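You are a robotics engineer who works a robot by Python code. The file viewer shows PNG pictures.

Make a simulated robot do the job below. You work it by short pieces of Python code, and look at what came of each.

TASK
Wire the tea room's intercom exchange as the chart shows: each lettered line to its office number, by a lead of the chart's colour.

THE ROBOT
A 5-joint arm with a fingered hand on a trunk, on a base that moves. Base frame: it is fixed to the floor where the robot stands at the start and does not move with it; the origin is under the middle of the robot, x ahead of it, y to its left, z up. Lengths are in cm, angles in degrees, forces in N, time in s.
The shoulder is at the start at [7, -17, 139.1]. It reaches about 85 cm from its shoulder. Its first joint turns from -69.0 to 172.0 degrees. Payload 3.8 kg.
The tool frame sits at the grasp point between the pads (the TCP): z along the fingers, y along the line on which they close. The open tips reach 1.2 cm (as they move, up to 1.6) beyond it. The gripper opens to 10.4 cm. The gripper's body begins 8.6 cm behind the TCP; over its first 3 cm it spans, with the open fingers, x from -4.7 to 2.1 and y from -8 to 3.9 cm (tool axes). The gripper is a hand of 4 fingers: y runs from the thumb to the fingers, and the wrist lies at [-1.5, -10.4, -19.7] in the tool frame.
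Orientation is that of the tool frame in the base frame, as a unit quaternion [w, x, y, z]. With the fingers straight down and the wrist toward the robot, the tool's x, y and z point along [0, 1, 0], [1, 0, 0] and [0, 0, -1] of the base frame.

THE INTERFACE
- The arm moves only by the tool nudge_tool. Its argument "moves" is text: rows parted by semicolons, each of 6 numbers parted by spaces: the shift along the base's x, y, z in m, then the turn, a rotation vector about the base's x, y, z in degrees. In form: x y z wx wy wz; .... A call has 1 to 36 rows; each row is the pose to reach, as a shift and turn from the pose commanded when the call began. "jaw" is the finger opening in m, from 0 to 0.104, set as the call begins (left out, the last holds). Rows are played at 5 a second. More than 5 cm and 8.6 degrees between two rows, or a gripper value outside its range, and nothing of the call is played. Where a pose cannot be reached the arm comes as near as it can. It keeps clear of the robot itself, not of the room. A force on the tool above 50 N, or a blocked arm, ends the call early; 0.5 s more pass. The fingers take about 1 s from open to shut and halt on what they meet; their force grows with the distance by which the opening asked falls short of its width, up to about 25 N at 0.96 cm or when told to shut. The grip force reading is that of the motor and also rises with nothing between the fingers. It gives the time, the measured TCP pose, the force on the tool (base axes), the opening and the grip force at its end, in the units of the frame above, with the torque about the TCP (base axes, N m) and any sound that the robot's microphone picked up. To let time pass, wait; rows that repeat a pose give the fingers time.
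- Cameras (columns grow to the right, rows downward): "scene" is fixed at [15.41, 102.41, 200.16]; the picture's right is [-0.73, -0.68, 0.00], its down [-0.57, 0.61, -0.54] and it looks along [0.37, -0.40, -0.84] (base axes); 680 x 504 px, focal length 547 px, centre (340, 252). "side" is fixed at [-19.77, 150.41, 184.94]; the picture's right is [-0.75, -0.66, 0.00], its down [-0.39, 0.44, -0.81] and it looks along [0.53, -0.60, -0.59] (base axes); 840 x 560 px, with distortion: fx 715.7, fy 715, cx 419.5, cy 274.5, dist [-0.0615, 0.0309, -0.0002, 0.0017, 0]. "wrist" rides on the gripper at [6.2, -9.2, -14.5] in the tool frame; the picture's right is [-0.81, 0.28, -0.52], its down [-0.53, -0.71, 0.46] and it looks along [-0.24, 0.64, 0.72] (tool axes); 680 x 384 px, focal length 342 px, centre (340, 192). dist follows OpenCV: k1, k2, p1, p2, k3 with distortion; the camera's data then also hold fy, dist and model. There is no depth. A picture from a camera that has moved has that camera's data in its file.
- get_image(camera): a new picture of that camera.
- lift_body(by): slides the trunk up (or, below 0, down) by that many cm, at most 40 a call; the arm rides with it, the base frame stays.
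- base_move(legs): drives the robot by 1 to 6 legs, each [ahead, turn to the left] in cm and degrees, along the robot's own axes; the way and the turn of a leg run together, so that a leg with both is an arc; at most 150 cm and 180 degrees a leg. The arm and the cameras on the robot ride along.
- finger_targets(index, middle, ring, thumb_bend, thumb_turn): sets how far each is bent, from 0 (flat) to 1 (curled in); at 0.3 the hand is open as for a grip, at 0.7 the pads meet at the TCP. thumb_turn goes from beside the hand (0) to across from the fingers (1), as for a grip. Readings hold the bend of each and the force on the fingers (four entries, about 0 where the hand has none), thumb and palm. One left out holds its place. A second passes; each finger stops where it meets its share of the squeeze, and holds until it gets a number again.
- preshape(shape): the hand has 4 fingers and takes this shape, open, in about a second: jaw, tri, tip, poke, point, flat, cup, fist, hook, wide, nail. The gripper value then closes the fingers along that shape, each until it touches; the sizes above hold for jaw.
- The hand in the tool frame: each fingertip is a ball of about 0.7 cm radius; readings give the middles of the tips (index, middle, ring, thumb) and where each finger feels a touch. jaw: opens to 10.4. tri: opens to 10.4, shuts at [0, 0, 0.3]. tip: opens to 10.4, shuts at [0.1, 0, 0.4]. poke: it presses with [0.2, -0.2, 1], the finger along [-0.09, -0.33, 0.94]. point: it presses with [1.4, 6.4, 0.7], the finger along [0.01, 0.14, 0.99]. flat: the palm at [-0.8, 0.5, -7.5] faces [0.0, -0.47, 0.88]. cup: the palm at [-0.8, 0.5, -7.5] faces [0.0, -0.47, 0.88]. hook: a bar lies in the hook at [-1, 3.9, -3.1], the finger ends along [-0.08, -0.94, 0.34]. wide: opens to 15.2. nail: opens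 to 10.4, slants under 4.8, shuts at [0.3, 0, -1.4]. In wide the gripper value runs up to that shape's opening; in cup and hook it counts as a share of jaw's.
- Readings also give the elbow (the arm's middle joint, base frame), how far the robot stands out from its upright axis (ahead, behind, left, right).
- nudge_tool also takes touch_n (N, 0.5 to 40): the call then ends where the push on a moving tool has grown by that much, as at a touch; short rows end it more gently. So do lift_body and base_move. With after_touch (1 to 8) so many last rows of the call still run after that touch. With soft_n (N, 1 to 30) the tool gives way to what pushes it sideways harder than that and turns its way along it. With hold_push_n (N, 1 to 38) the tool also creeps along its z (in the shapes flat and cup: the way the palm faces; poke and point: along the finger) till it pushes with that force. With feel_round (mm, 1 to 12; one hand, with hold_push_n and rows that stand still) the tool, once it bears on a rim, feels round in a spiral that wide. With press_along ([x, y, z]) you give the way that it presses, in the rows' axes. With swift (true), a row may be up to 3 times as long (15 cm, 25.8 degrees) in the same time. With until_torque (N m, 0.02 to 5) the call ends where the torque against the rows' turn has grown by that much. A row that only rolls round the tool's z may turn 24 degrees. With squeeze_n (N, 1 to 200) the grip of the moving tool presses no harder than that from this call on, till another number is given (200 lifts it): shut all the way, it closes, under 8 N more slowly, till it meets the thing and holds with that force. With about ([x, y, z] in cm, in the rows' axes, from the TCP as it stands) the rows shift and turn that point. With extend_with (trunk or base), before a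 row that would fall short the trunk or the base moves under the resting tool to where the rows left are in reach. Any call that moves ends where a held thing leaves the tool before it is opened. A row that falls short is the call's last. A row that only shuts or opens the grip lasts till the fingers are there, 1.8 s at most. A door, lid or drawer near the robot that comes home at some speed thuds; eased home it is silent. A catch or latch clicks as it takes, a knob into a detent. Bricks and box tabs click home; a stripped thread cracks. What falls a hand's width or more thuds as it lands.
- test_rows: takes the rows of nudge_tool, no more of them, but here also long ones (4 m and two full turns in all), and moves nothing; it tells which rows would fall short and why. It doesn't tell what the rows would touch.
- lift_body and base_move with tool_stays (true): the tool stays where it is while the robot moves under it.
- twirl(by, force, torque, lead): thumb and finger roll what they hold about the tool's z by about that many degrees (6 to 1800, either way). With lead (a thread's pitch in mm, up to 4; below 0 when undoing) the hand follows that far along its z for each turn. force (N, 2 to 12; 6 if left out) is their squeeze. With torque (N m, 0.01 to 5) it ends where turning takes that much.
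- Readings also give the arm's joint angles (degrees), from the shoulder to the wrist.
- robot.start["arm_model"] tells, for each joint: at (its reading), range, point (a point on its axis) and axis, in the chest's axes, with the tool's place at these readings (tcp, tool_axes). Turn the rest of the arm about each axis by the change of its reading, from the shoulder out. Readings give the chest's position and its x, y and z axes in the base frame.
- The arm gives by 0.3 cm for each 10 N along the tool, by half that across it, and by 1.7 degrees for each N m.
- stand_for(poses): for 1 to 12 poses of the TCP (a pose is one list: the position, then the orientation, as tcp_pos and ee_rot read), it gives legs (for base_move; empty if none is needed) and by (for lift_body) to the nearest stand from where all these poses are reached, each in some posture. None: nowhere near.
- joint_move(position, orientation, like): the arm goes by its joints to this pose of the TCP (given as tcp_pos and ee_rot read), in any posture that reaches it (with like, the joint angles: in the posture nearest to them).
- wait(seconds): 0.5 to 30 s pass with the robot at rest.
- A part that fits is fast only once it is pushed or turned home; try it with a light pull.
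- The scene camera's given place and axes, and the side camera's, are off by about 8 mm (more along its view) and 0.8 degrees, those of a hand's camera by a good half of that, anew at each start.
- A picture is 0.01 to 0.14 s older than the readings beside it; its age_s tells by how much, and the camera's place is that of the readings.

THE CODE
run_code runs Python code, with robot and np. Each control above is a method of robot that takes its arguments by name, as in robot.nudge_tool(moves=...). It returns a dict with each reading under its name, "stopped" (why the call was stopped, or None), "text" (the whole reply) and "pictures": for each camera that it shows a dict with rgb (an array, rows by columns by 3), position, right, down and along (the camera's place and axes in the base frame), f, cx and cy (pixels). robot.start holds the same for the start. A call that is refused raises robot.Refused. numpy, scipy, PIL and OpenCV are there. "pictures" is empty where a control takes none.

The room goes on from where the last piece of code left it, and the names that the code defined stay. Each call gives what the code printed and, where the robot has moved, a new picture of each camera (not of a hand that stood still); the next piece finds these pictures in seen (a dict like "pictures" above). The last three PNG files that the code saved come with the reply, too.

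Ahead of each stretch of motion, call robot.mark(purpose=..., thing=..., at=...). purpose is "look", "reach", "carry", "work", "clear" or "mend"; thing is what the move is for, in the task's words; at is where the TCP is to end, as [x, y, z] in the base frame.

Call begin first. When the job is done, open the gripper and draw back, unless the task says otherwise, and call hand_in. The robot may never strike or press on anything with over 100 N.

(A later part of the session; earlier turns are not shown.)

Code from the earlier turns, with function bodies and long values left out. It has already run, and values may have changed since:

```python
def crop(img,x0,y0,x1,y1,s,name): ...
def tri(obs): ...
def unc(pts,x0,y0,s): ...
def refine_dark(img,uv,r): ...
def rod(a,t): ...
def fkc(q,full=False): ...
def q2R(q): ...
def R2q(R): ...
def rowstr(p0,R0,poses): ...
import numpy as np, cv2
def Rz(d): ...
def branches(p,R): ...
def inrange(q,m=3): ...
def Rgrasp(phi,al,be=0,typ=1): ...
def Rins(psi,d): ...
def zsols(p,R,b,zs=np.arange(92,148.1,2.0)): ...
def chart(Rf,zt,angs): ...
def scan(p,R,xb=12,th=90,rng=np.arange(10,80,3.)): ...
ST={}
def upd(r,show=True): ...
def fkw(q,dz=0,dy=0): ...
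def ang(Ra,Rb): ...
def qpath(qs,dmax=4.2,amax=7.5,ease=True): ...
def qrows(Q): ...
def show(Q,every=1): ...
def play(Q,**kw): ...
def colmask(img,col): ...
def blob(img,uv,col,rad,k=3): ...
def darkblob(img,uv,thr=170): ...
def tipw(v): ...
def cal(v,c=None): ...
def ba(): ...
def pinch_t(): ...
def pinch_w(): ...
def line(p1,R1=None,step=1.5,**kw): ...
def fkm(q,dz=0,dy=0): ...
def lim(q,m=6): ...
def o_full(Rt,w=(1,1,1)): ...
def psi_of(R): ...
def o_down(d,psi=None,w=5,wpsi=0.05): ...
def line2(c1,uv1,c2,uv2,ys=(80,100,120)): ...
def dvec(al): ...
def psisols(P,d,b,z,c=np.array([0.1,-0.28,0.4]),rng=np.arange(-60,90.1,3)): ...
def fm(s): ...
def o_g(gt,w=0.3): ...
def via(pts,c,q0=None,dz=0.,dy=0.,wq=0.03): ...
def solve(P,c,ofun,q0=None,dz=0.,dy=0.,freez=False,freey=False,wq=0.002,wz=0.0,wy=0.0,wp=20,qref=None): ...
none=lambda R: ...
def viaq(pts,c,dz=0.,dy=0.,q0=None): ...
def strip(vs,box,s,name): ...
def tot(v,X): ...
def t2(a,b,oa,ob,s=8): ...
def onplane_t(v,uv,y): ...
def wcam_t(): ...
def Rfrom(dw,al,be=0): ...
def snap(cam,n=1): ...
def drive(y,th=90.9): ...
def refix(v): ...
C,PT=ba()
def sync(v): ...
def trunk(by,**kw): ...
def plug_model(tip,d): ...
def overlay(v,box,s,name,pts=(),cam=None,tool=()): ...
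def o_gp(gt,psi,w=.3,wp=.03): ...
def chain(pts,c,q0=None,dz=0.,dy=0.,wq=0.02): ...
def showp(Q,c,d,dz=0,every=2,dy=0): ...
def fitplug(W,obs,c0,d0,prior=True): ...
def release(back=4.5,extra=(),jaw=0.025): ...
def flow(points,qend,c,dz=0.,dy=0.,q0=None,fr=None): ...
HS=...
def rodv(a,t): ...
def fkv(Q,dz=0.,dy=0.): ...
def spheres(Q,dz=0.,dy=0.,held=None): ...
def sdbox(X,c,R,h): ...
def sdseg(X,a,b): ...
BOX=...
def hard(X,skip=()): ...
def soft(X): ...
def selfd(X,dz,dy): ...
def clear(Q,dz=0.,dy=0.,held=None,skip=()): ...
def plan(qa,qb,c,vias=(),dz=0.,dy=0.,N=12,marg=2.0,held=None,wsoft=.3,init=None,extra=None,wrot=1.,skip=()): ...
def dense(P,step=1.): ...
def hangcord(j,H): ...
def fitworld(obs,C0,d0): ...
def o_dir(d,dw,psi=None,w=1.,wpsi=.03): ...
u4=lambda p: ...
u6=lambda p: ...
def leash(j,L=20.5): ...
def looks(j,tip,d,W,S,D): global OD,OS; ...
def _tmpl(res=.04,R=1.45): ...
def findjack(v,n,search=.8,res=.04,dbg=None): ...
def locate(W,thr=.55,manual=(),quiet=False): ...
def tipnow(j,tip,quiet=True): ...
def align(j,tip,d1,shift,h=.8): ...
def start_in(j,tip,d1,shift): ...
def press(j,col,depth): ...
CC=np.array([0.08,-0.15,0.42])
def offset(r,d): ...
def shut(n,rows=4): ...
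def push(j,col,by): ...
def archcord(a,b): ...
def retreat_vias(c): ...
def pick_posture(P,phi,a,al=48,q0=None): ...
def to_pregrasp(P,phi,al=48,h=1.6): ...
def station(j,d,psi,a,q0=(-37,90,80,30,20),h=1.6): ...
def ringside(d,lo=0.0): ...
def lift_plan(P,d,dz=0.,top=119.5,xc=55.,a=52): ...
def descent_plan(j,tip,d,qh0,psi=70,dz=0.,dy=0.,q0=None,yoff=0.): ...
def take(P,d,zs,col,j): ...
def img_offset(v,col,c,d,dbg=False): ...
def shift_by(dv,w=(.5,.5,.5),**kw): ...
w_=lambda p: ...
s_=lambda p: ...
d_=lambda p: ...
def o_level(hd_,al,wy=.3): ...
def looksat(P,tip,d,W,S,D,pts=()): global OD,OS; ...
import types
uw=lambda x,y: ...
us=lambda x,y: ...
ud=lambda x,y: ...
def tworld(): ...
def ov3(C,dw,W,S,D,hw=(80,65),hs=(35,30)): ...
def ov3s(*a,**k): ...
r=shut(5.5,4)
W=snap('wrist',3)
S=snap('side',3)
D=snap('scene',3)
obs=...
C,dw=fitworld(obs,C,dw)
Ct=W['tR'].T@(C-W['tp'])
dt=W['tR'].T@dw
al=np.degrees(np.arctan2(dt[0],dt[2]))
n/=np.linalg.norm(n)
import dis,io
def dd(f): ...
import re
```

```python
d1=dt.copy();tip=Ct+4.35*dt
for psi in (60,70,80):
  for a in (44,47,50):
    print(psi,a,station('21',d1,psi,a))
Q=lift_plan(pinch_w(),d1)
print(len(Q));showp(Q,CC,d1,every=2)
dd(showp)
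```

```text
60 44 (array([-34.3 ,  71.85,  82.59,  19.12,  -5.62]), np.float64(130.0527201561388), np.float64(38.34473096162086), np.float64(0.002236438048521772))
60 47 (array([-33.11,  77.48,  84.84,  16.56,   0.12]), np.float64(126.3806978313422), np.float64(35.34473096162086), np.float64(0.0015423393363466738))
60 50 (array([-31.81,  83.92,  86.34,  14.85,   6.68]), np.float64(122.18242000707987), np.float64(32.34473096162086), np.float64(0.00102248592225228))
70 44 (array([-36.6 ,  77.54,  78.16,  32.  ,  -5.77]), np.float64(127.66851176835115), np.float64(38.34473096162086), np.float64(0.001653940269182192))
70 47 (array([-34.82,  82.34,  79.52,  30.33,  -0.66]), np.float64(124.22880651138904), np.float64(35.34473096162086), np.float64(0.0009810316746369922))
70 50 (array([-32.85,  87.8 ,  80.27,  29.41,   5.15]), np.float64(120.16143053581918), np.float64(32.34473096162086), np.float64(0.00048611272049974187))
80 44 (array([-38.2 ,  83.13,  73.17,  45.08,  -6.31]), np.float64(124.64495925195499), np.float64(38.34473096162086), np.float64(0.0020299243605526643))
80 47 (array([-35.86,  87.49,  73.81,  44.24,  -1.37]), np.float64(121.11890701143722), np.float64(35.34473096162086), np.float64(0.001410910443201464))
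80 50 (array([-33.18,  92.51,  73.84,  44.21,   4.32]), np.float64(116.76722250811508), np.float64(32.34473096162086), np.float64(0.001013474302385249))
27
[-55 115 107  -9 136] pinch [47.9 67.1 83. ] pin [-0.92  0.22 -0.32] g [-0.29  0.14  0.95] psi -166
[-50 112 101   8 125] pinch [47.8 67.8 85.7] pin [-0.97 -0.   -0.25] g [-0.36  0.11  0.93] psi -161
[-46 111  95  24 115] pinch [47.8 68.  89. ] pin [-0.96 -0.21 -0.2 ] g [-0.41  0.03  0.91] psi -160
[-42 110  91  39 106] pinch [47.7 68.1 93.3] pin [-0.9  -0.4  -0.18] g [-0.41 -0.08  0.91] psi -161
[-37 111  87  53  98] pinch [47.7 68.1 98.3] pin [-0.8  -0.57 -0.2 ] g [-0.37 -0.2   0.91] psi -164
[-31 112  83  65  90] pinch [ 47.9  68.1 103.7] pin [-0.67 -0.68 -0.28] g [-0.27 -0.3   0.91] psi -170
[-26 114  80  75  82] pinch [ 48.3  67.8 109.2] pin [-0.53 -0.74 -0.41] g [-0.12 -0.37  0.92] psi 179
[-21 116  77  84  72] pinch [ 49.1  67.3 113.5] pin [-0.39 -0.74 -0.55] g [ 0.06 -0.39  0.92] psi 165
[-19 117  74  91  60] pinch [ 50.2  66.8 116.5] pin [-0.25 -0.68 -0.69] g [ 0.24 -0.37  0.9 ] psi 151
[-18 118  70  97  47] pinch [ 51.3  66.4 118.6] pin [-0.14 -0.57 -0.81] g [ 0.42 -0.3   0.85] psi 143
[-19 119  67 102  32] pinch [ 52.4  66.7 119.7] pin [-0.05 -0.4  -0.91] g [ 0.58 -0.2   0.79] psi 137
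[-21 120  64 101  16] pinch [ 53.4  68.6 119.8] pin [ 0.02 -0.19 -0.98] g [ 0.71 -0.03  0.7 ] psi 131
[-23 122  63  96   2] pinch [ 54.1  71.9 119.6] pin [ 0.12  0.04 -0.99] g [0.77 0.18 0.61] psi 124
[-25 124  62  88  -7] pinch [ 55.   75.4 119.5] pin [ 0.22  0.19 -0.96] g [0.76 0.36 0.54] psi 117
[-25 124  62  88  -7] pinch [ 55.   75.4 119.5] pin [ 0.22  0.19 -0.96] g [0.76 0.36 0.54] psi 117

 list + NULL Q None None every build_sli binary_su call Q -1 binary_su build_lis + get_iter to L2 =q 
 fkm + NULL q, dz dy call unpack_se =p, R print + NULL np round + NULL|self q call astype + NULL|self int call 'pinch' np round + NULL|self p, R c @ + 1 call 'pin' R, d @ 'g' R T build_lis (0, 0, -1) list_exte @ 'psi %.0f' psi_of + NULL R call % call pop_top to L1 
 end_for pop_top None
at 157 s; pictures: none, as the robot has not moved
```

```python
robot.mark(purpose='carry',thing='blue lead',at=[55.,75.4,119.5])
r=trunk(2.9);print(offset(r,d1))
Q=lift_plan(pinch_w(),d1)
r=play(Q);print(offset(r,d1),np.linalg.norm(ST['tips'][0]-ST['tips'][3]))
```

```text
t158.2 p[48.34 67.2  85.71] q[-56.  115.2 108.5 -13.7 139. ] b[11.03 23.35 91.2 ] z124.60 F[-0.6 -0.3 -1. ] w0.91 g5.6 
   > touch: [[-0.03, 0.75, 0.47], -, -, [-0.08, -0.78, 0.25]]
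0.07158658857647346
t164.1 p[ 54.82  74.88 119.76] q[-28.2 122.5  63.2  87.5 -10.8] b[11.03 23.35 91.2 ] z124.57 F[ 0.5 -0.1 -0.2] w0.98 g5.7 
   > touch: [[-0.04, 0.61, 0.53], -, -, [-0.12, -0.79, 0.27]]
   > joints allow a turn about the tool's z of: [0.0, 0.0]
0.2755048105617296 2.464954360632261
at 164 s; pictures: scene, wrist, side
```

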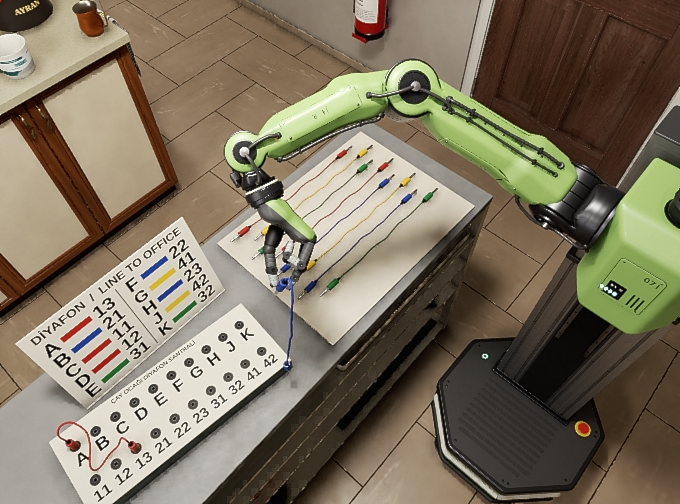

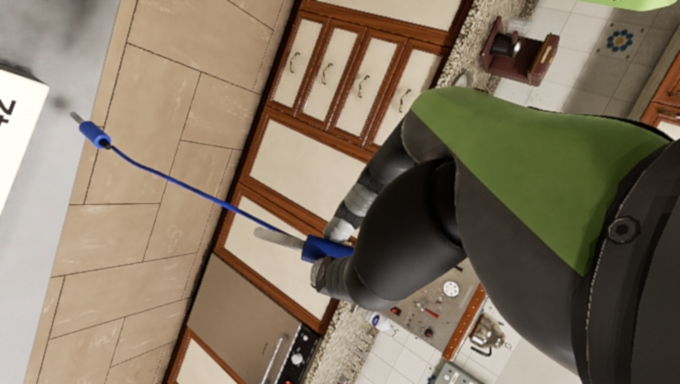

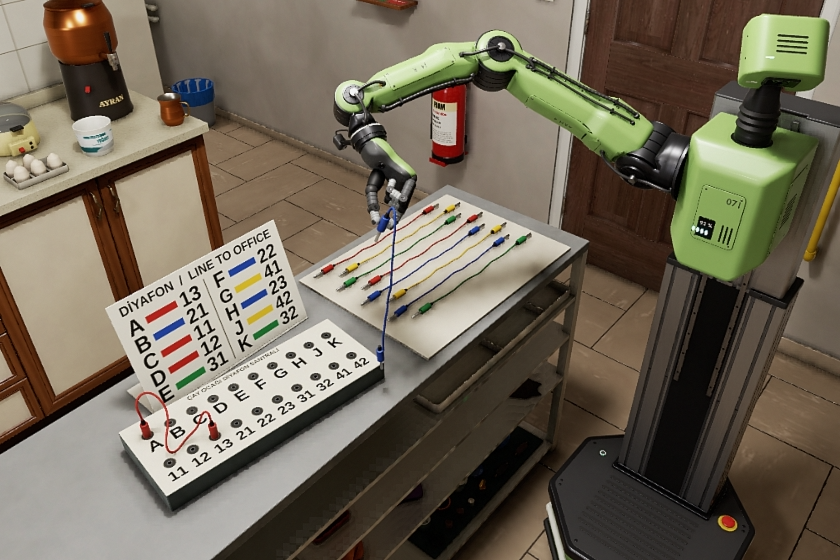

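```python
W0=W;W=snap('wrist',3);S=snap('side',3);D=snap('scene',3)
strip([W0,W],(240,195,370,300),7,'a.png')
crop(S['rgb'],340,170,430,390,5,'b.png')
qh0,zs,dy,_=station('21',d1,70,47)
print(zs,dy)
Qd=descent_plan('21',tip,d1,qh0,psi=70,dy=dy,q0=ST['q'])
showp(Qd,CC,d1,dy=dy)
print(np.array(Qd)[0],ST['q'])
```

```text
124.31122641727531 35.34473096162086
[-30 123  64  89 -14] pinch [ 53.9 110.1 118.6] pin [ 0.2   0.21 -0.96] g [0.76 0.36 0.54] psi 123
[-36 123  67  91 -25] pinch [ 51.3 108.3 114.2] pin [ 0.14  0.24 -0.96] g [0.77 0.35 0.53] psi 135
[-42 122  69  88 -32] pinch [ 50.7 107.1 108.9] pin [ 0.12  0.24 -0.96] g [0.78 0.33 0.53] psi 138
[-45 118  72  79 -33] pinch [ 51.9 106.8 103.8] pin [ 0.15  0.24 -0.96] g [0.77 0.35 0.53] psi 132
[-44 111  74  70 -25] pinch [ 54.3 106.5 100.3] pin [ 0.17  0.16 -0.97] g [0.79 0.3  0.54] psi 119
[-43 104  75  63 -17] pinch [ 56.9 106.1  97.3] pin [ 0.14  0.07 -0.99] g [0.8  0.23 0.56] psi 108
[-40  97  75  56 -10] pinch [ 60.2 105.8  95.1] pin [ 0.09  0.02 -1.  ] g [0.81 0.16 0.57] psi 96
[-37  91  73  50  -3] pinch [ 64.1 105.8  93.6] pin [ 0.02 -0.   -1.  ] g [0.81 0.09 0.57] psi 85
[-36  89  72  49  -1] pinch [ 65.2 105.7  93.3] pin [-0. -0. -1.] g [0.82 0.07 0.57] psi 83
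[-29.58 122.83  63.95  88.65 -13.99] [-28.2 122.5  63.2  87.5 -10.8]
at 167 s; pictures: a.png, b.png
```

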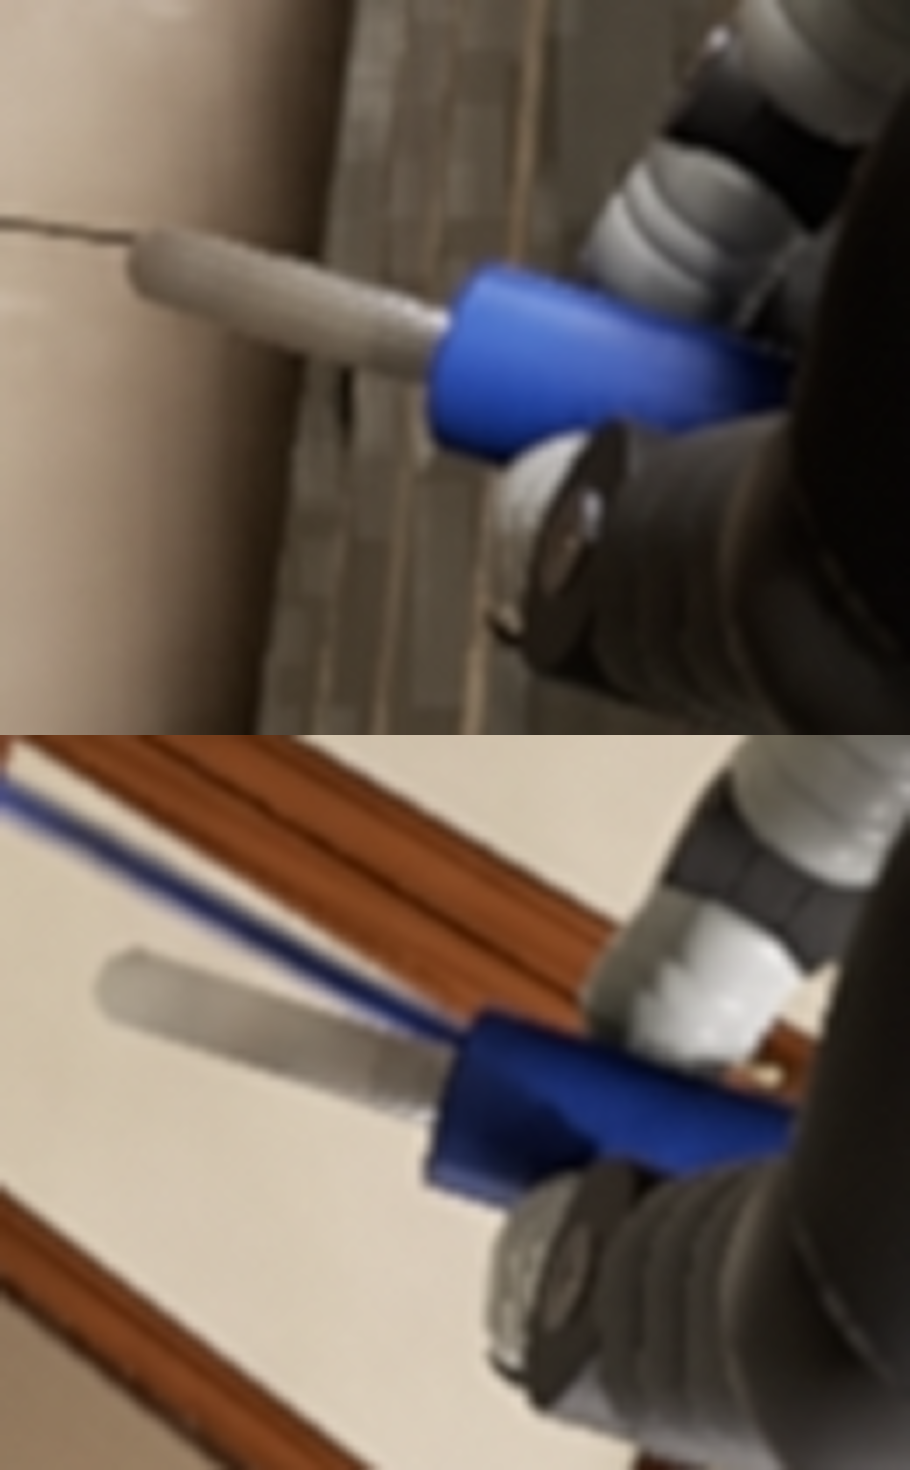

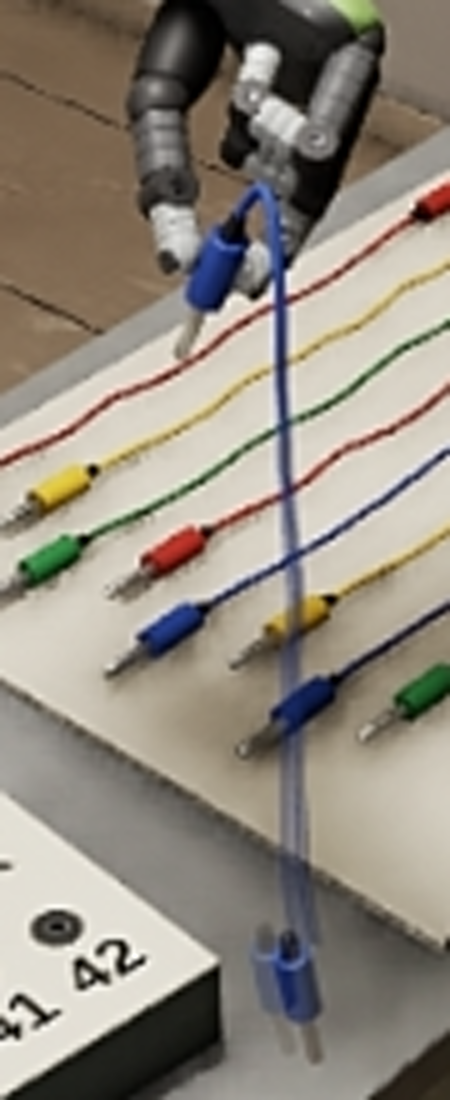

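```python
uw=lambda x,y: unc([(x,y-735)],240,195,7)[0]
us=lambda x,y: unc([(x,y)],340,170,5)[0]
obs=[(W,0.3,uw(135,986),0.5),(W,None,uw(400,1075),0.4),(W,2.85,uw(452,1095),1.0),
     (S,0.15,us(183,352),0.6),(S,2.85,us(202,303),0.7),(S,None,us(230,232),0.6)]
print(fitplug(W,obs,Ct,d1))
```

```text
tip [ 3.92 -0.04  2.38] d [0.9  0.02 0.43] alpha 64.6 yaw 1.1 len 4.38 off [-0.08 -0.05  0.16] res [ 0.8  0.2  0.1 -1.5 -0.8 -0.5  0.3  0.6 -1.   0.9 -0.9  0.7  0.1  1.1 -0.3]
(array([ 3.92, -0.04,  2.38]), array([0.9 , 0.02, 0.43]))
at 167 s; pictures: none, as the robot has not moved
```

```python
tip=np.array([3.92,-0.04,2.38]);d1=np.array([0.9,0.02,0.43]);d1/=np.linalg.norm(d1)
for a in (44,47,50):
    print(a,station('21',d1,75,a),station('21',dvec(50),75,a))
dd(clear);dd(spheres);dd(hard);print(HS,BOX)
```

```text
44 (array([-31.35,  70.08,  72.02,  42.14, -15.61]), np.float64(127.3874596526803), np.float64(38.34473096162086), np.float64(0.0038164972602753875)) (array([-37.93,  81.97,  75.14,  39.52,   2.33]), np.float64(125.94394262914227), np.float64(38.34473096162086), np.float64(0.000983735658874244))
47 (array([-29.43,  74.2 ,  74.33,  39.24, -11.11]), np.float64(124.06448039783747), np.float64(35.34473096162086), np.float64(0.002783973270996986)) (array([-35.83,  86.53,  75.93,  38.52,   7.35]), np.float64(122.44118270774526), np.float64(35.34473096162086), np.float64(0.0005253080676587212))
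50 (array([-27.27,  79.08,  76.27,  36.79,  -5.79]), np.float64(120.03233170480262), np.float64(32.34473096162086), np.float64(0.0018782779211685386)) (array([-33.47,  91.74,  76.09,  38.33,  13.07]), np.float64(118.19522044776348), np.float64(32.34473096162086), np.float64(0.00029642419542664827))

 spheres + NULL np array + NULL|self Q call dz, dy held call unpack_se =X, r =p, R hard + NULL X, skip call r - =D np unravel_index + NULL|self D argmin + NULL|self call D shape call =i 
 round + NULL float + NULL D min + NULL|self call call 2 call int + NULL i 0 binary_su call int + NULL i 1 binary_su call round + NULL float + NULL soft + NULL X call r - min + NULL|self call call 1 call build_tup return_va

 fkv + NULL Q, dz dy call unpack_se =p, R =J, held to L1 HS to L2 np r_ HS np r_ held 0.3 build_tup binary_su build_lis build_tup binary_su =H 
 p None None build_sli None None None build_sli build_tup binary_su np einsum + NULL|self 'nij,kj->nki' R, H None None build_sli None 3 build_sli build_tup binary_su call + =X 
 np stack + NULL|self (0, 0.25, 0.5, 0.75) get_iter f swap build_lis swap get_iter to L5 =f, J 2 binary_su J 3 binary_su J 2 binary_su - f * + list_appe to L4 end_for pop_top swap =f (0.4, 0.7) get_iter f swap build_lis swap get_iter to L9 =f, J 1 binary_su J 2 binary_su J 1 binary_su - f * + list_appe to L8 end_for pop_top swap =f + 1 call =A 
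 np concatenate + NULL|self X, A build_lis 1 call np r_ H None None build_sli 3 build_tup binary_su build_lis (5.5, 5, 5, 5, 6, 6) list_exte build_tup binary_su p, R build_tup return_va swap pop_top 
 swap =f reraise swap pop_top 
 swap =f reraise

 BOX values + NULL|self call get_iter b swap build_lis swap get_iter to L3 =b sdbox + NULL X build_lis b list_exte INTRINSIC_LIST_TO_TUPLE call_func list_appe to L2 end_for pop_top =D =b 
 D FILLED get_iter n swap build_lis swap get_iter to L9 =n, n skip contains_ to L8 to L6 sdseg + NULL X PT n binary_su build_lis (0, 0, 0.5) list_exte + PT n binary_su build_lis (0, 0, 3.6) list_exte + call 0.72 - list_appe to L6 end_for pop_top swap =n += =D 
 np min + NULL|self D 0 call return_va swap pop_top 
 swap =b reraise swap pop_top 
 swap =n reraise
[[  0.     2.     0.4    0.95]
 [  0.    -2.     0.3    0.95]
 [  0.2    3.    -2.     0.95]
 [  0.5    3.2   -5.     1.1 ]
 [  0.    -3.2   -2.     1.1 ]
 [  0.    -4.    -5.     1.6 ]
 [  0.    -3.5   -8.     1.8 ]
 [ -1.2    1.6   -3.     0.85]
 [ -2.8    1.2   -3.7    0.85]
 [ -3.     2.6   -3.6    0.9 ]
 [ -2.5   -0.7   -5.5    0.8 ]
 [ -3.     2.    -8.     1.7 ]
 [  0.7    2.    -8.     1.7 ]
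 [ -3.    -1.5  -10.5    1.8 ]
 [  0.6   -1.5  -10.5    1.8 ]
 [ -1.5   -5.5  -13.5    3.8 ]
 [ -1.5   -7.5  -16.     4.  ]
 [ -1.5  -10.4  -19.7    4.8 ]
 [  6.6  -10.2  -15.6    2.3 ]] {'table': (array([73. , 80. , 41.3]), array([[ 1.  , -0.02,  0.  ],
       [ 0.02,  1.  ,  0.  ],
       [ 0.  ,  0.  ,  1.  ]]), array([23.9, 78. , 41.3])), 'mat': (array([72.8, 37.7, 82.8]), array([[1., 0., 0.],
       [0., 1., 0.],
       [0., 0., 1.]]), array([20.8, 28. ,  0.2])), 'panel': (array([67.05, 98.65, 84.9 ]), array([[ 0.99,  0.1 ,  0.  ],
       [-0.1 ,  0.99,  0.  ],
       [ 0.  ,  0.  ,  1.  ]]), array([ 9.5 , 23.9 ,  2.25])), 'chart': (array([86.2, 93. , 93.9]), array([[ 0.95, -0.02,  0.32],
       [ 0.02,  1.  ,  0.01],
       [-0.32,  0.  ,  0.95]]), array([ 0.7, 20.3, 12.4]))}
at 167 s; pictures: none, as the robot has not moved
```

```python
qh0,zs,dy,_=station('21',d1,72,47)
Qd=descent_plan('21',tip,d1,qh0,psi=72,dy=dy,q0=ST['q'])
print(clear(Qd,dy=dy,held=tip),np.array(Qd)[-1],psi_of(fkm(Qd[-1])[1]))
robot.mark(purpose='carry',thing='blue lead to jack 21',at=[float(x) for x in fkm(Qd[-1],0,dy)[0]])
r=drive(PT['21'][1]-47)
if not r['stopped']:
    Qd=descent_plan('21',tip,d1,qh0,psi=72,q0=ST['q'])
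    r=play(Qd);print(offset(r,d1))
W=snap('wrist',2);S=snap('side',2);D=snap('scene',2)
V=locate(W)
looks('21',tip,d1,W,S,D)
```

```text
(1.59, 13, 19, 3.8) [-30.43  80.71  69.52  52.54  -9.28] 84.7739180373181
t169.3 p[ 54.34 109.94 119.78] q[-28.3 122.6  62.9  87.6 -10.7] b[10.6  58.23 90.3 ] z124.62 F[-0.4  0.5 -0.3] w0.97 g5.3 
   > touch: [[0.14, 0.63, 0.52], -, -, [0.06, -0.79, 0.27]]
t172.6 p[ 64.16 105.5   93.67] q[-30.4  80.9  70.2  51.6  -9.1] b[10.6  58.22 90.3 ] z124.53 F[-0.7  0.3 -0.6] w0.97 g6.0 
   > touch: [[-0.04, 0.59, 0.54], -, -, [-0.01, -0.81, 0.26]]
   > joints allow a turn about the tool's z of: [10.0, -10.0]
0.2033191265049453
E 0.76 [-0.07 -0.17]; 21 0.67 [-0.01 -0.17]; 22 0.68 [-0.01 -0.15]; 23 0.76 [-0.   -0.11]; 
shift [ 0.05  0.06  0.06 -0.02 -0.11  0.03] res [ 0.1  0.1 -0.1  0.1 -0.1  0.1  0.  -0.2]
at 173 s; pictures: scene, wrist, side, a.png
```

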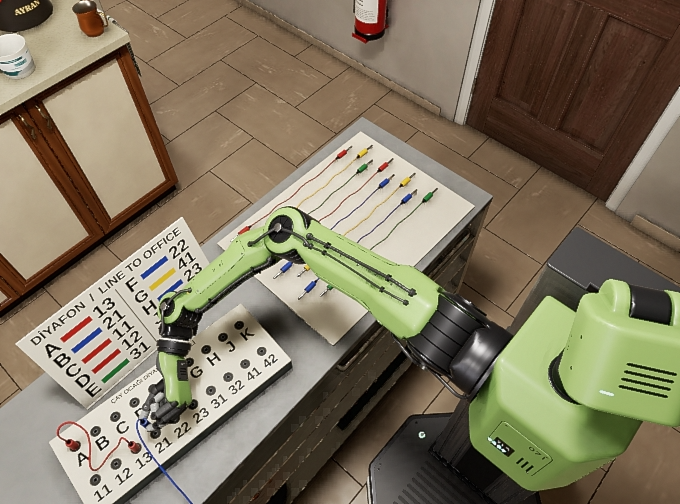

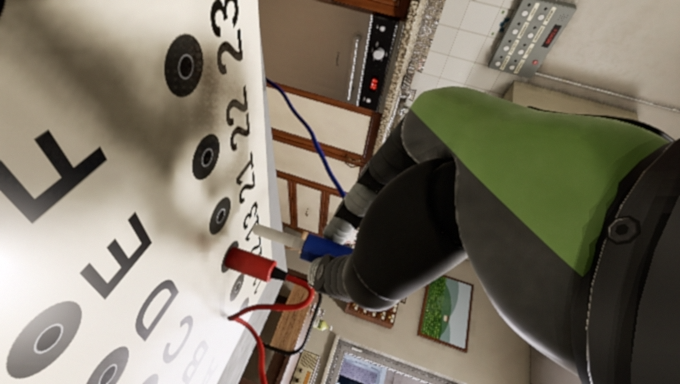

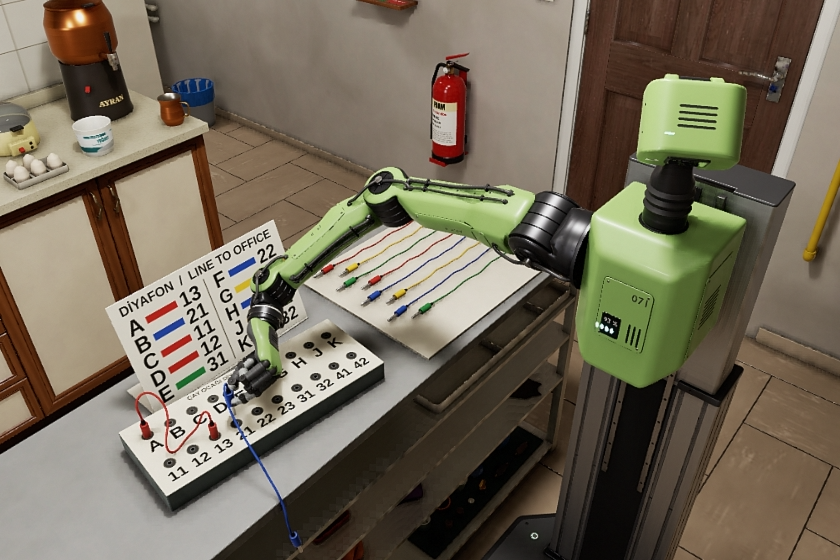

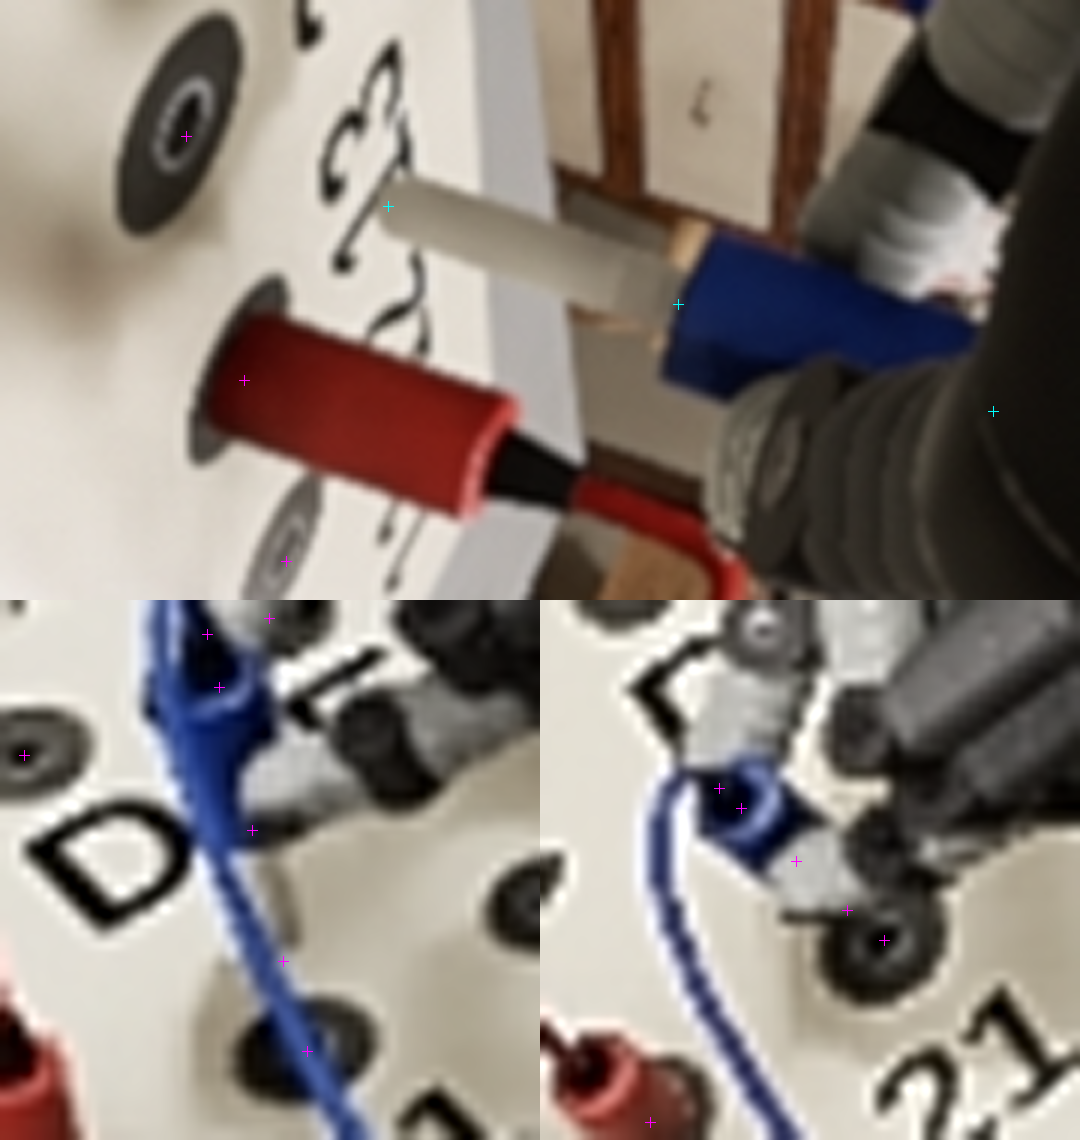

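```python
obs=[(V,0.3,uw(410,209),0.4),(V,None,uw(620,283),0.4),(V,2.85,uw(688,303),1.0),
     (S,0.15,us(288,942),0.9),(S,5.85,us(215,680),0.8),(D,5.85,ud(742,802),0.7)]
tip,d1=fitplug(V,obs,tip-4.35*d1,d1)
print(ST['R']@d1, ST['p']+ST['R']@tip+V['shift'][:3]-PT['21'])
dd(start_in);dd(align);dd(tipnow);dd(push)
```

```text
tip [ 4.8  -0.04 -6.18] d [-0.14 -0.15  0.98] alpha -8.0 yaw -8.8 len -7.21 off [ 3.81 -1.01  0.38] res [  42.     6.8  -38.3    9.2  -73.1 -141.9   26.5 -109.6   72.7 -223.7   -0.7  -16.8   15.3    1.9  -21.3   -3.1]
[ 0.24  0.92 -0.3 ] [-0.74 -7.76  4.96]

 align + NULL j, tip d1, shift call pop_top tipnow + NULL j, tip call unpack_se =W, V =e print + NULL 'tip error' e call pop_top 
 np hypot + NULL|self e 0 binary_su e 1 binary_su call 0.22 bool(>) to L1 
 align + NULL j, tip d1, V 'shift' binary_su 0.6 ('h',) call_kw pop_top tipnow + NULL j, tip call unpack_se =W, V =e print + NULL 'tip error' e call pop_top 
 ST 'p' binary_su 2 binary_su =z0 trunk + NULL e 2 binary_su 0.75 + unary_neg 3 ('touch_n',) call_kw =r, z0 ST 'p' binary_su 2 binary_su - e 2 binary_su - =depth print + NULL 'depth %.2f' depth % call pop_top 
 depth, W build_tup return_va

 solve + NULL PT j binary_su shift - 0 0 h build_lis + tip o_down + NULL d1 psi_of + NULL ST 'R' binary_su call 2 0.03 ('w', 'wpsi') call_kw call unpack_se =q pop_top =_, cost print + NULL 'dq' q ST 'q' binary_su - round + NULL cost 2 call call pop_top 
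 play + NULL qpath + NULL ST 'q' binary_su q build_lis 1 3 ('dmax', 'amax') call_kw call return_va

 snap + NULL 'wrist' call =W sync + NULL W call pop_top locate + NULL W, quiet ('quiet',) call_kw =V, W V, V 'tp' binary_su V 'tR' binary_su tip @ + PT j binary_su - build_tup return_va

 trunk + NULL by unary_neg 24 ('touch_n',) call_kw =r 
 'snap' r 'text' binary_su contains_ to L1 print + NULL 'NO SNAP' call pop_top False 
 trunk + NULL min + NULL 1.15 0.22 max + NULL ST 'F' binary_su 2 binary_su 0 call 0.05 * + call call =r, col FILLED j store_sub print + NULL 'pull %.1f N' ST 'F' binary_su 2 binary_su unary_neg % call pop_top True
at 173 s; pictures: none, as the robot has not moved
```

```python
dd(looks);dd(looksat)
```

```text
W 'tp' binary_su plug_model + NULL tip, d call W 'tR' binary_su T @ + =twm np r_ twm names get_iter n swap build_lis swap get_iter to L3 =n PT n binary_su list_appe to L2 end_for pop_top swap =n build_tup binary_su =P 
 overlay + NULL W (190, 195, 370, 295) 6 None P 4 None binary_sl plug_model + NULL tip, d call ('pts', 'tool') call_kw =a build_lis =ims 
 build_lis =org 
 S, D build_tup get_iter to L6 =v 
 np round + NULL|self proj + NULL cal + NULL v call PT j binary_su build_lis (0, 0, 4) list_exte + call 0 binary_su call astype + NULL|self int call =u, v 'rgb' binary_su shape None 2 binary_sl unpack_se =h, w int + NULL np clip + NULL|self u 0 binary_su 22 - 0 w 45 - call call =x0 int + NULL np clip + NULL|self u 1 binary_su 22 - 0 h 45 - call call =y0 org append + NULL|self x0 y0 build_tup call pop_top 
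 ims append + NULL|self overlay + NULL v x0 y0 x0 45 + y0 45 + build_tup 12 None P ('pts',) call_kw call pop_top to L5 
 end_for pop_top 
 org unpack_se =OS =OD 
 Image fromarray + NULL|self np vstack + NULL|self a np hstack + NULL|self ims call build_lis call call save + NULL|self 'a.png' call pop_top None swap pop_top 
 swap =n reraise

 np r_ W 'tp' binary_su plug_model + NULL tip, d call W 'tR' binary_su T @ + np reshape + NULL|self pts (-1, 3) call build_tup binary_su =twm 
 overlay + NULL W (190, 195, 370, 295) 6 None pts plug_model + NULL tip, d call ('pts', 'tool') call_kw =a build_lis =ims build_lis =org 
 S, D build_tup get_iter to L2 =v 
 np round + NULL|self proj + NULL cal + NULL v call P call 0 binary_su call astype + NULL|self int call =u, v 'rgb' binary_su shape None 2 binary_sl unpack_se =h, w int + NULL np clip + NULL|self u 0 binary_su 22 - 0 w 45 - call call =x0 int + NULL np clip + NULL|self u 1 binary_su 22 - 0 h 45 - call call =y0 org append + NULL|self x0 y0 build_tup call pop_top 
 ims append + NULL|self overlay + NULL v, x0 y0 x0 45 + y0 45 + build_tup 12 None twm ('pts',) call_kw call pop_top to L1 
 end_for pop_top 
 org unpack_se =OS =OD Image fromarray + NULL|self np vstack + NULL|self a np hstack + NULL|self ims call build_lis call call save + NULL|self 'a.png' call pop_top None
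at 173 s; pictures: none, as the robot has not moved
```

```python
uw=lambda x,y: unc([(x,y)],190,195,6)[0]
us=lambda x,y: unc([(x,y-600)],OS[0],OS[1],12)[0]
ud=lambda x,y: unc([(x-540,y-600)],OD[0],OD[1],12)[0]
tip=np.array([3.92,-0.04,2.38]);d1=np.array([0.9,0.02,0.43]);d1/=np.linalg.norm(d1)
obs=[(V,0.3,uw(410,209),0.4),(V,None,uw(620,283),0.4),(V,2.85,uw(688,303),1.0),
     (S,0.15,us(288,942),0.9),(S,5.85,us(215,680),0.8),(D,5.85,ud(742,802),0.7)]
tip,d1=fitplug(V,obs,tip-4.35*d1,d1)
print(ST['R']@d1, V['tp']+V['tR']@tip-PT['21'])
```

```text
tip [ 4.04 -0.19  2.08] d [ 0.92 -0.    0.39] alpha 67.2 yaw -0.3 len 4.33 off [ 0.05 -0.04 -0.11] res [ 0.5  0.5 -0.7 -1.7 -0.4 -0.  -0.7  0.   0.3 -0.6  0.4 -0.7  0.5  0.1  0.3 -0.2]
[ 0.02 -0.05 -1.  ] [ 0.18 -0.23  2.11]
at 173 s; pictures: none, as the robot has not moved
```

```python
robot.mark(purpose='work',thing='blue plug into jack 21',at=[float(x) for x in ST['p']-[0,0,4.9]])
depth,W=start_in('21',tip,d1,V['shift'])
print(ST['text'].split('touch:')[1].split('\n')[0])
W=snap('wrist',2);S=snap('side',2);D=snap('scene',2)
V=locate(W)
looks('21',tip,d1,W,S,D)
```

```text
dq [ 2.03 -4.61 -0.21 -1.07 -2.72] 0.0
t173.6 p[ 64.08 105.19  92.53] q[-28.3  76.2  70.   50.5 -11.9] b[10.6  58.22 90.3 ] z124.54 F[-0.2  0.9 -0.3] w0.97 g6.0 
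   > touch: [[-0.04, 0.65, 0.45], -, -, [-0.02, -0.76, 0.38]]
   > joints allow a turn about the tool's z of: [10.0, -10.0]
no jacks seen
tip error [ 0.07 -0.18  0.66]
t175.2 p[ 64.04 105.07  91.05] q[-28.4  76.   70.1  50.2 -12.1] b[10.6  58.22 90.3 ] z123.37 F[ 0.8 -0.1 -0.3] w0.97 g5.2 
   > touch: [[-0.04, 0.62, 0.51], -, -, [0.01, -0.82, 0.39]]
depth 0.61
 [[-0.04, 0.62, 0.51], -, -, [0.01, -0.82, 0.39]]
no jacks seen
at 175 s; pictures: scene, wrist, side, a.png
```

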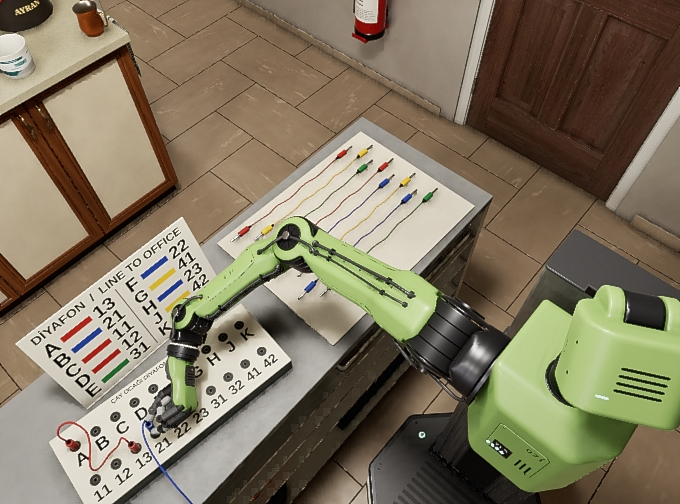

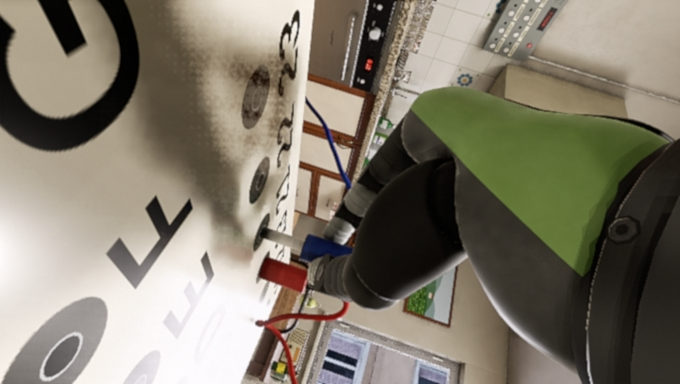

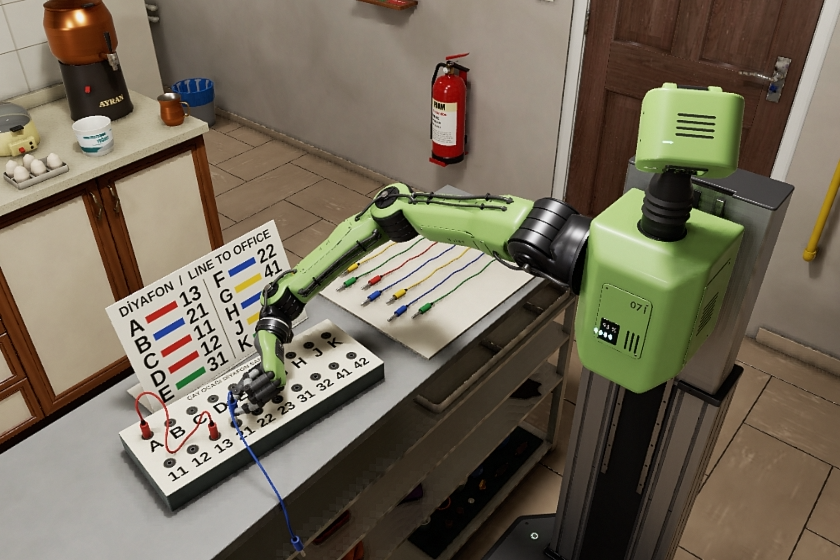

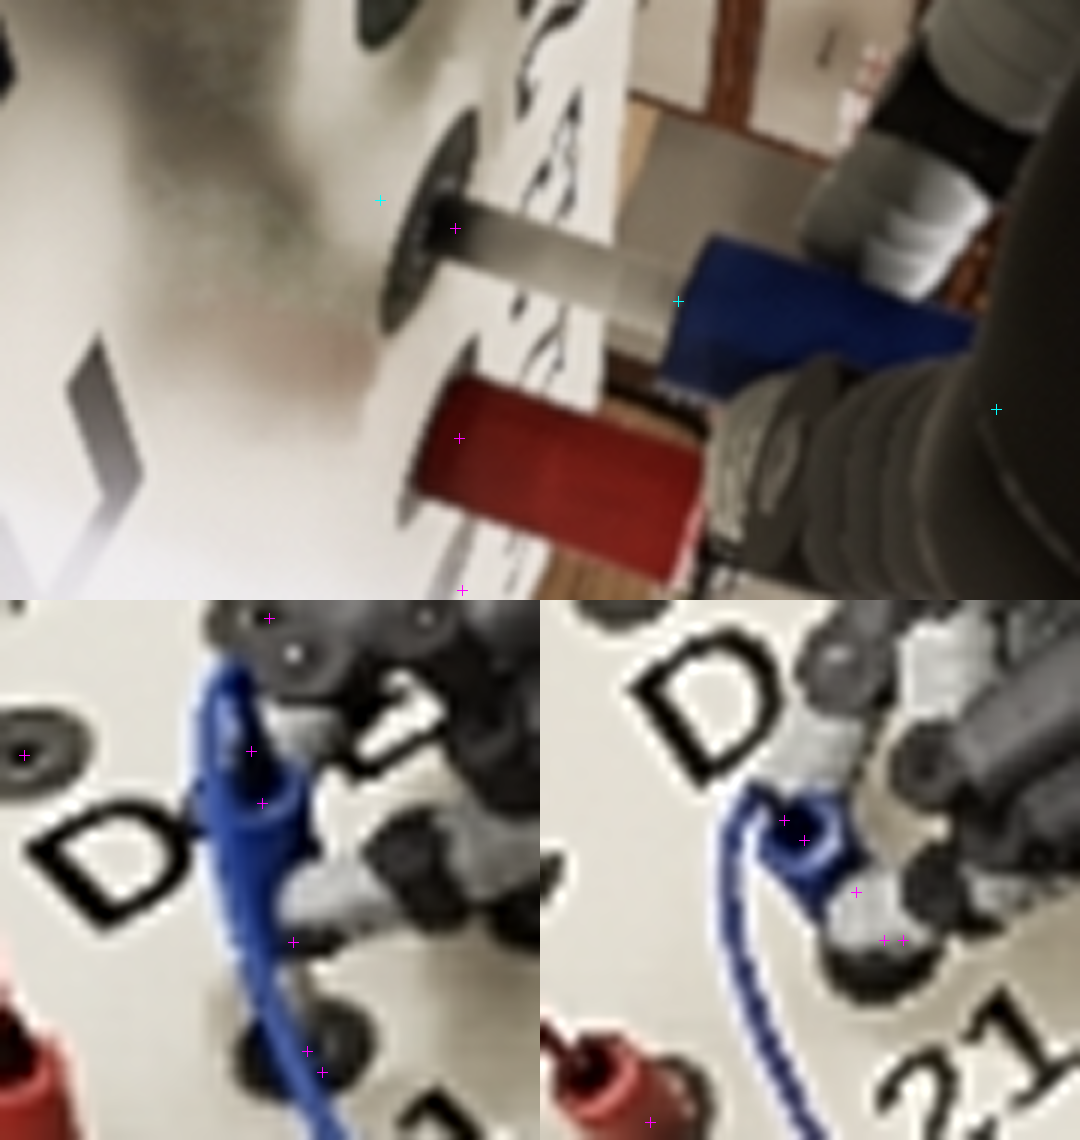

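```python
r=trunk(-1.15,touch_n=6)
print(offset(r,d1))
Pp=pinch_w();print(Pp,Pp-PT['21'],psi_of(ST['R']))
for psi in (70,78,85):
  for fz in (False,True):
    q,dz,_,c=solve(np.r_[PT['21'][:2],Pp[2]+0.2],CC,o_down(dvec(50),psi,2,0.03),freez=fz)
    print(psi,fz,q,round(dz,2),round(c,3),psi_of(fkm(q,dz)[1]),fkm(q,dz)[1]@dvec(50))
```

```text
t176.6 p[ 63.98 105.16  90.05] q[-28.3  76.1  70.1  50.3 -12. ] b[10.6  58.22 90.3 ] z122.21 F[ 0.3 -0.6  3.7] w0.94 g5.3 
   > touch: [[-0.03, 0.65, 0.49], -, -, [-0.24, -0.8, 0.46]]
0.37134472644249417
[ 64.2  105.47  89.96] [-0.17 -0.22  2.82] 82.8863919299287
70 False [-36.04  88.87  73.72  44.01   7.19] 0.0 0.04 79.30974350654151 [ 0. -0. -1.]
70 True [-35.24  84.31  79.01  31.22   8.06] 2.88 0.002 70.12761077816523 [ 0.  0. -1.]
78 False [-36.04  88.87  73.72  44.01   7.18] 0.0 0.002 79.31039273077515 [ 0. -0. -1.]
78 True [-35.97  88.22  74.47  42.22   7.29] 0.45 0.001 78.0396736617675 [ 0.  0. -1.]
85 False [-36.04  88.87  73.72  44.01   7.18] 0.0 0.016 79.31096074676103 [-0.  0. -1.]
85 True [-36.22  91.85  70.25  52.03   6.78] -2.26 0.001 84.95614981847733 [ 0.  0. -1.]
at 177 s; pictures: scene, wrist, side
```

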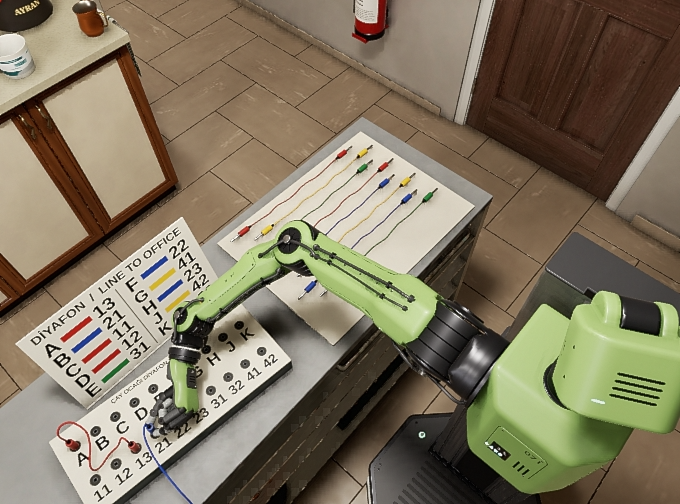

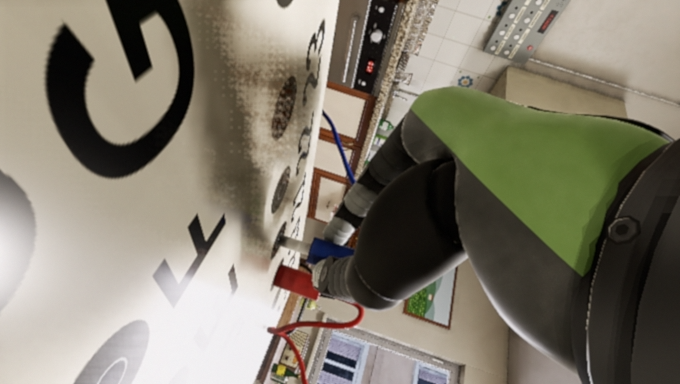

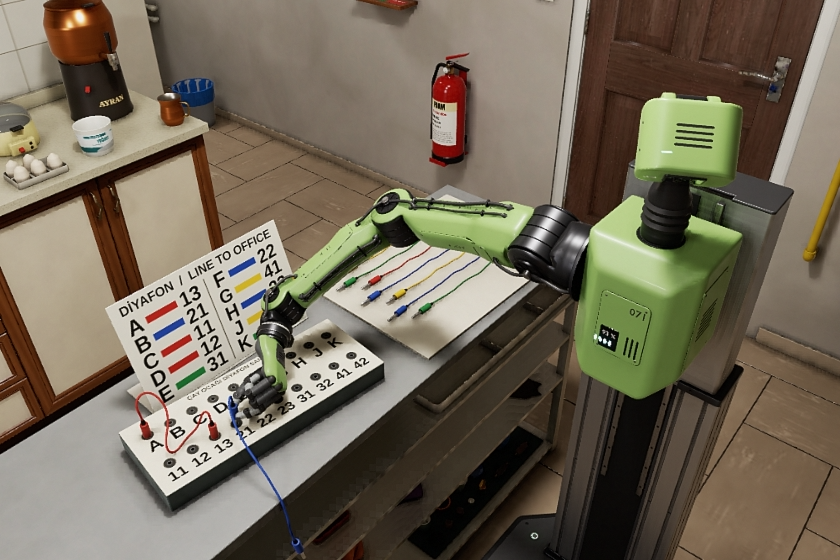

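```python
d1=dvec(50)
hz=np.array([np.cos(np.radians(79)),np.sin(np.radians(79)),0])
q,dz,_,c=solve(np.r_[PT['21'][:2],Pp[2]+0.25]+0.1*hz,CC,o_down(d1,79,2,0.03))
Q=qpath([ST['q'],q],dmax=2,amax=5)
r=play([ST['q'].copy()]+list(Q),jaw=0.024)
W=snap('wrist',2);S=snap('side',2);D=snap('scene',2)
V=locate(W)
e=V['tp']+V['tR']@CC-PT['21'];print(e,'inward',e@hz)
tip=CC+4.35*d1
looks('21',tip,d1,W,S,D)
```

```text
t179.2 p[ 64.25 105.73  90.4 ] q[-35.7  89.   73.7  44.2   7.9] b[10.6  58.22 90.3 ] z121.99 F[-0.4 -0.3  0.8] w2.30 g0.1 
   > joints allow a turn about the tool's z of: [0.0, -10.0]
21 0.62 [ 0.02 -0.11]; 22 0.71 [ 0.04 -0.13]; 23 0.74 [ 0.06 -0.11]; 
shift [-0.01  0.08  0.03 -0.07  0.01 -0.06] res [-0.3  0.1  0.1  0.   0.1 -0.1]
[0.11 0.19 2.99] inward 0.20891687298420888
at 179 s; pictures: scene, wrist, side, a.png
```

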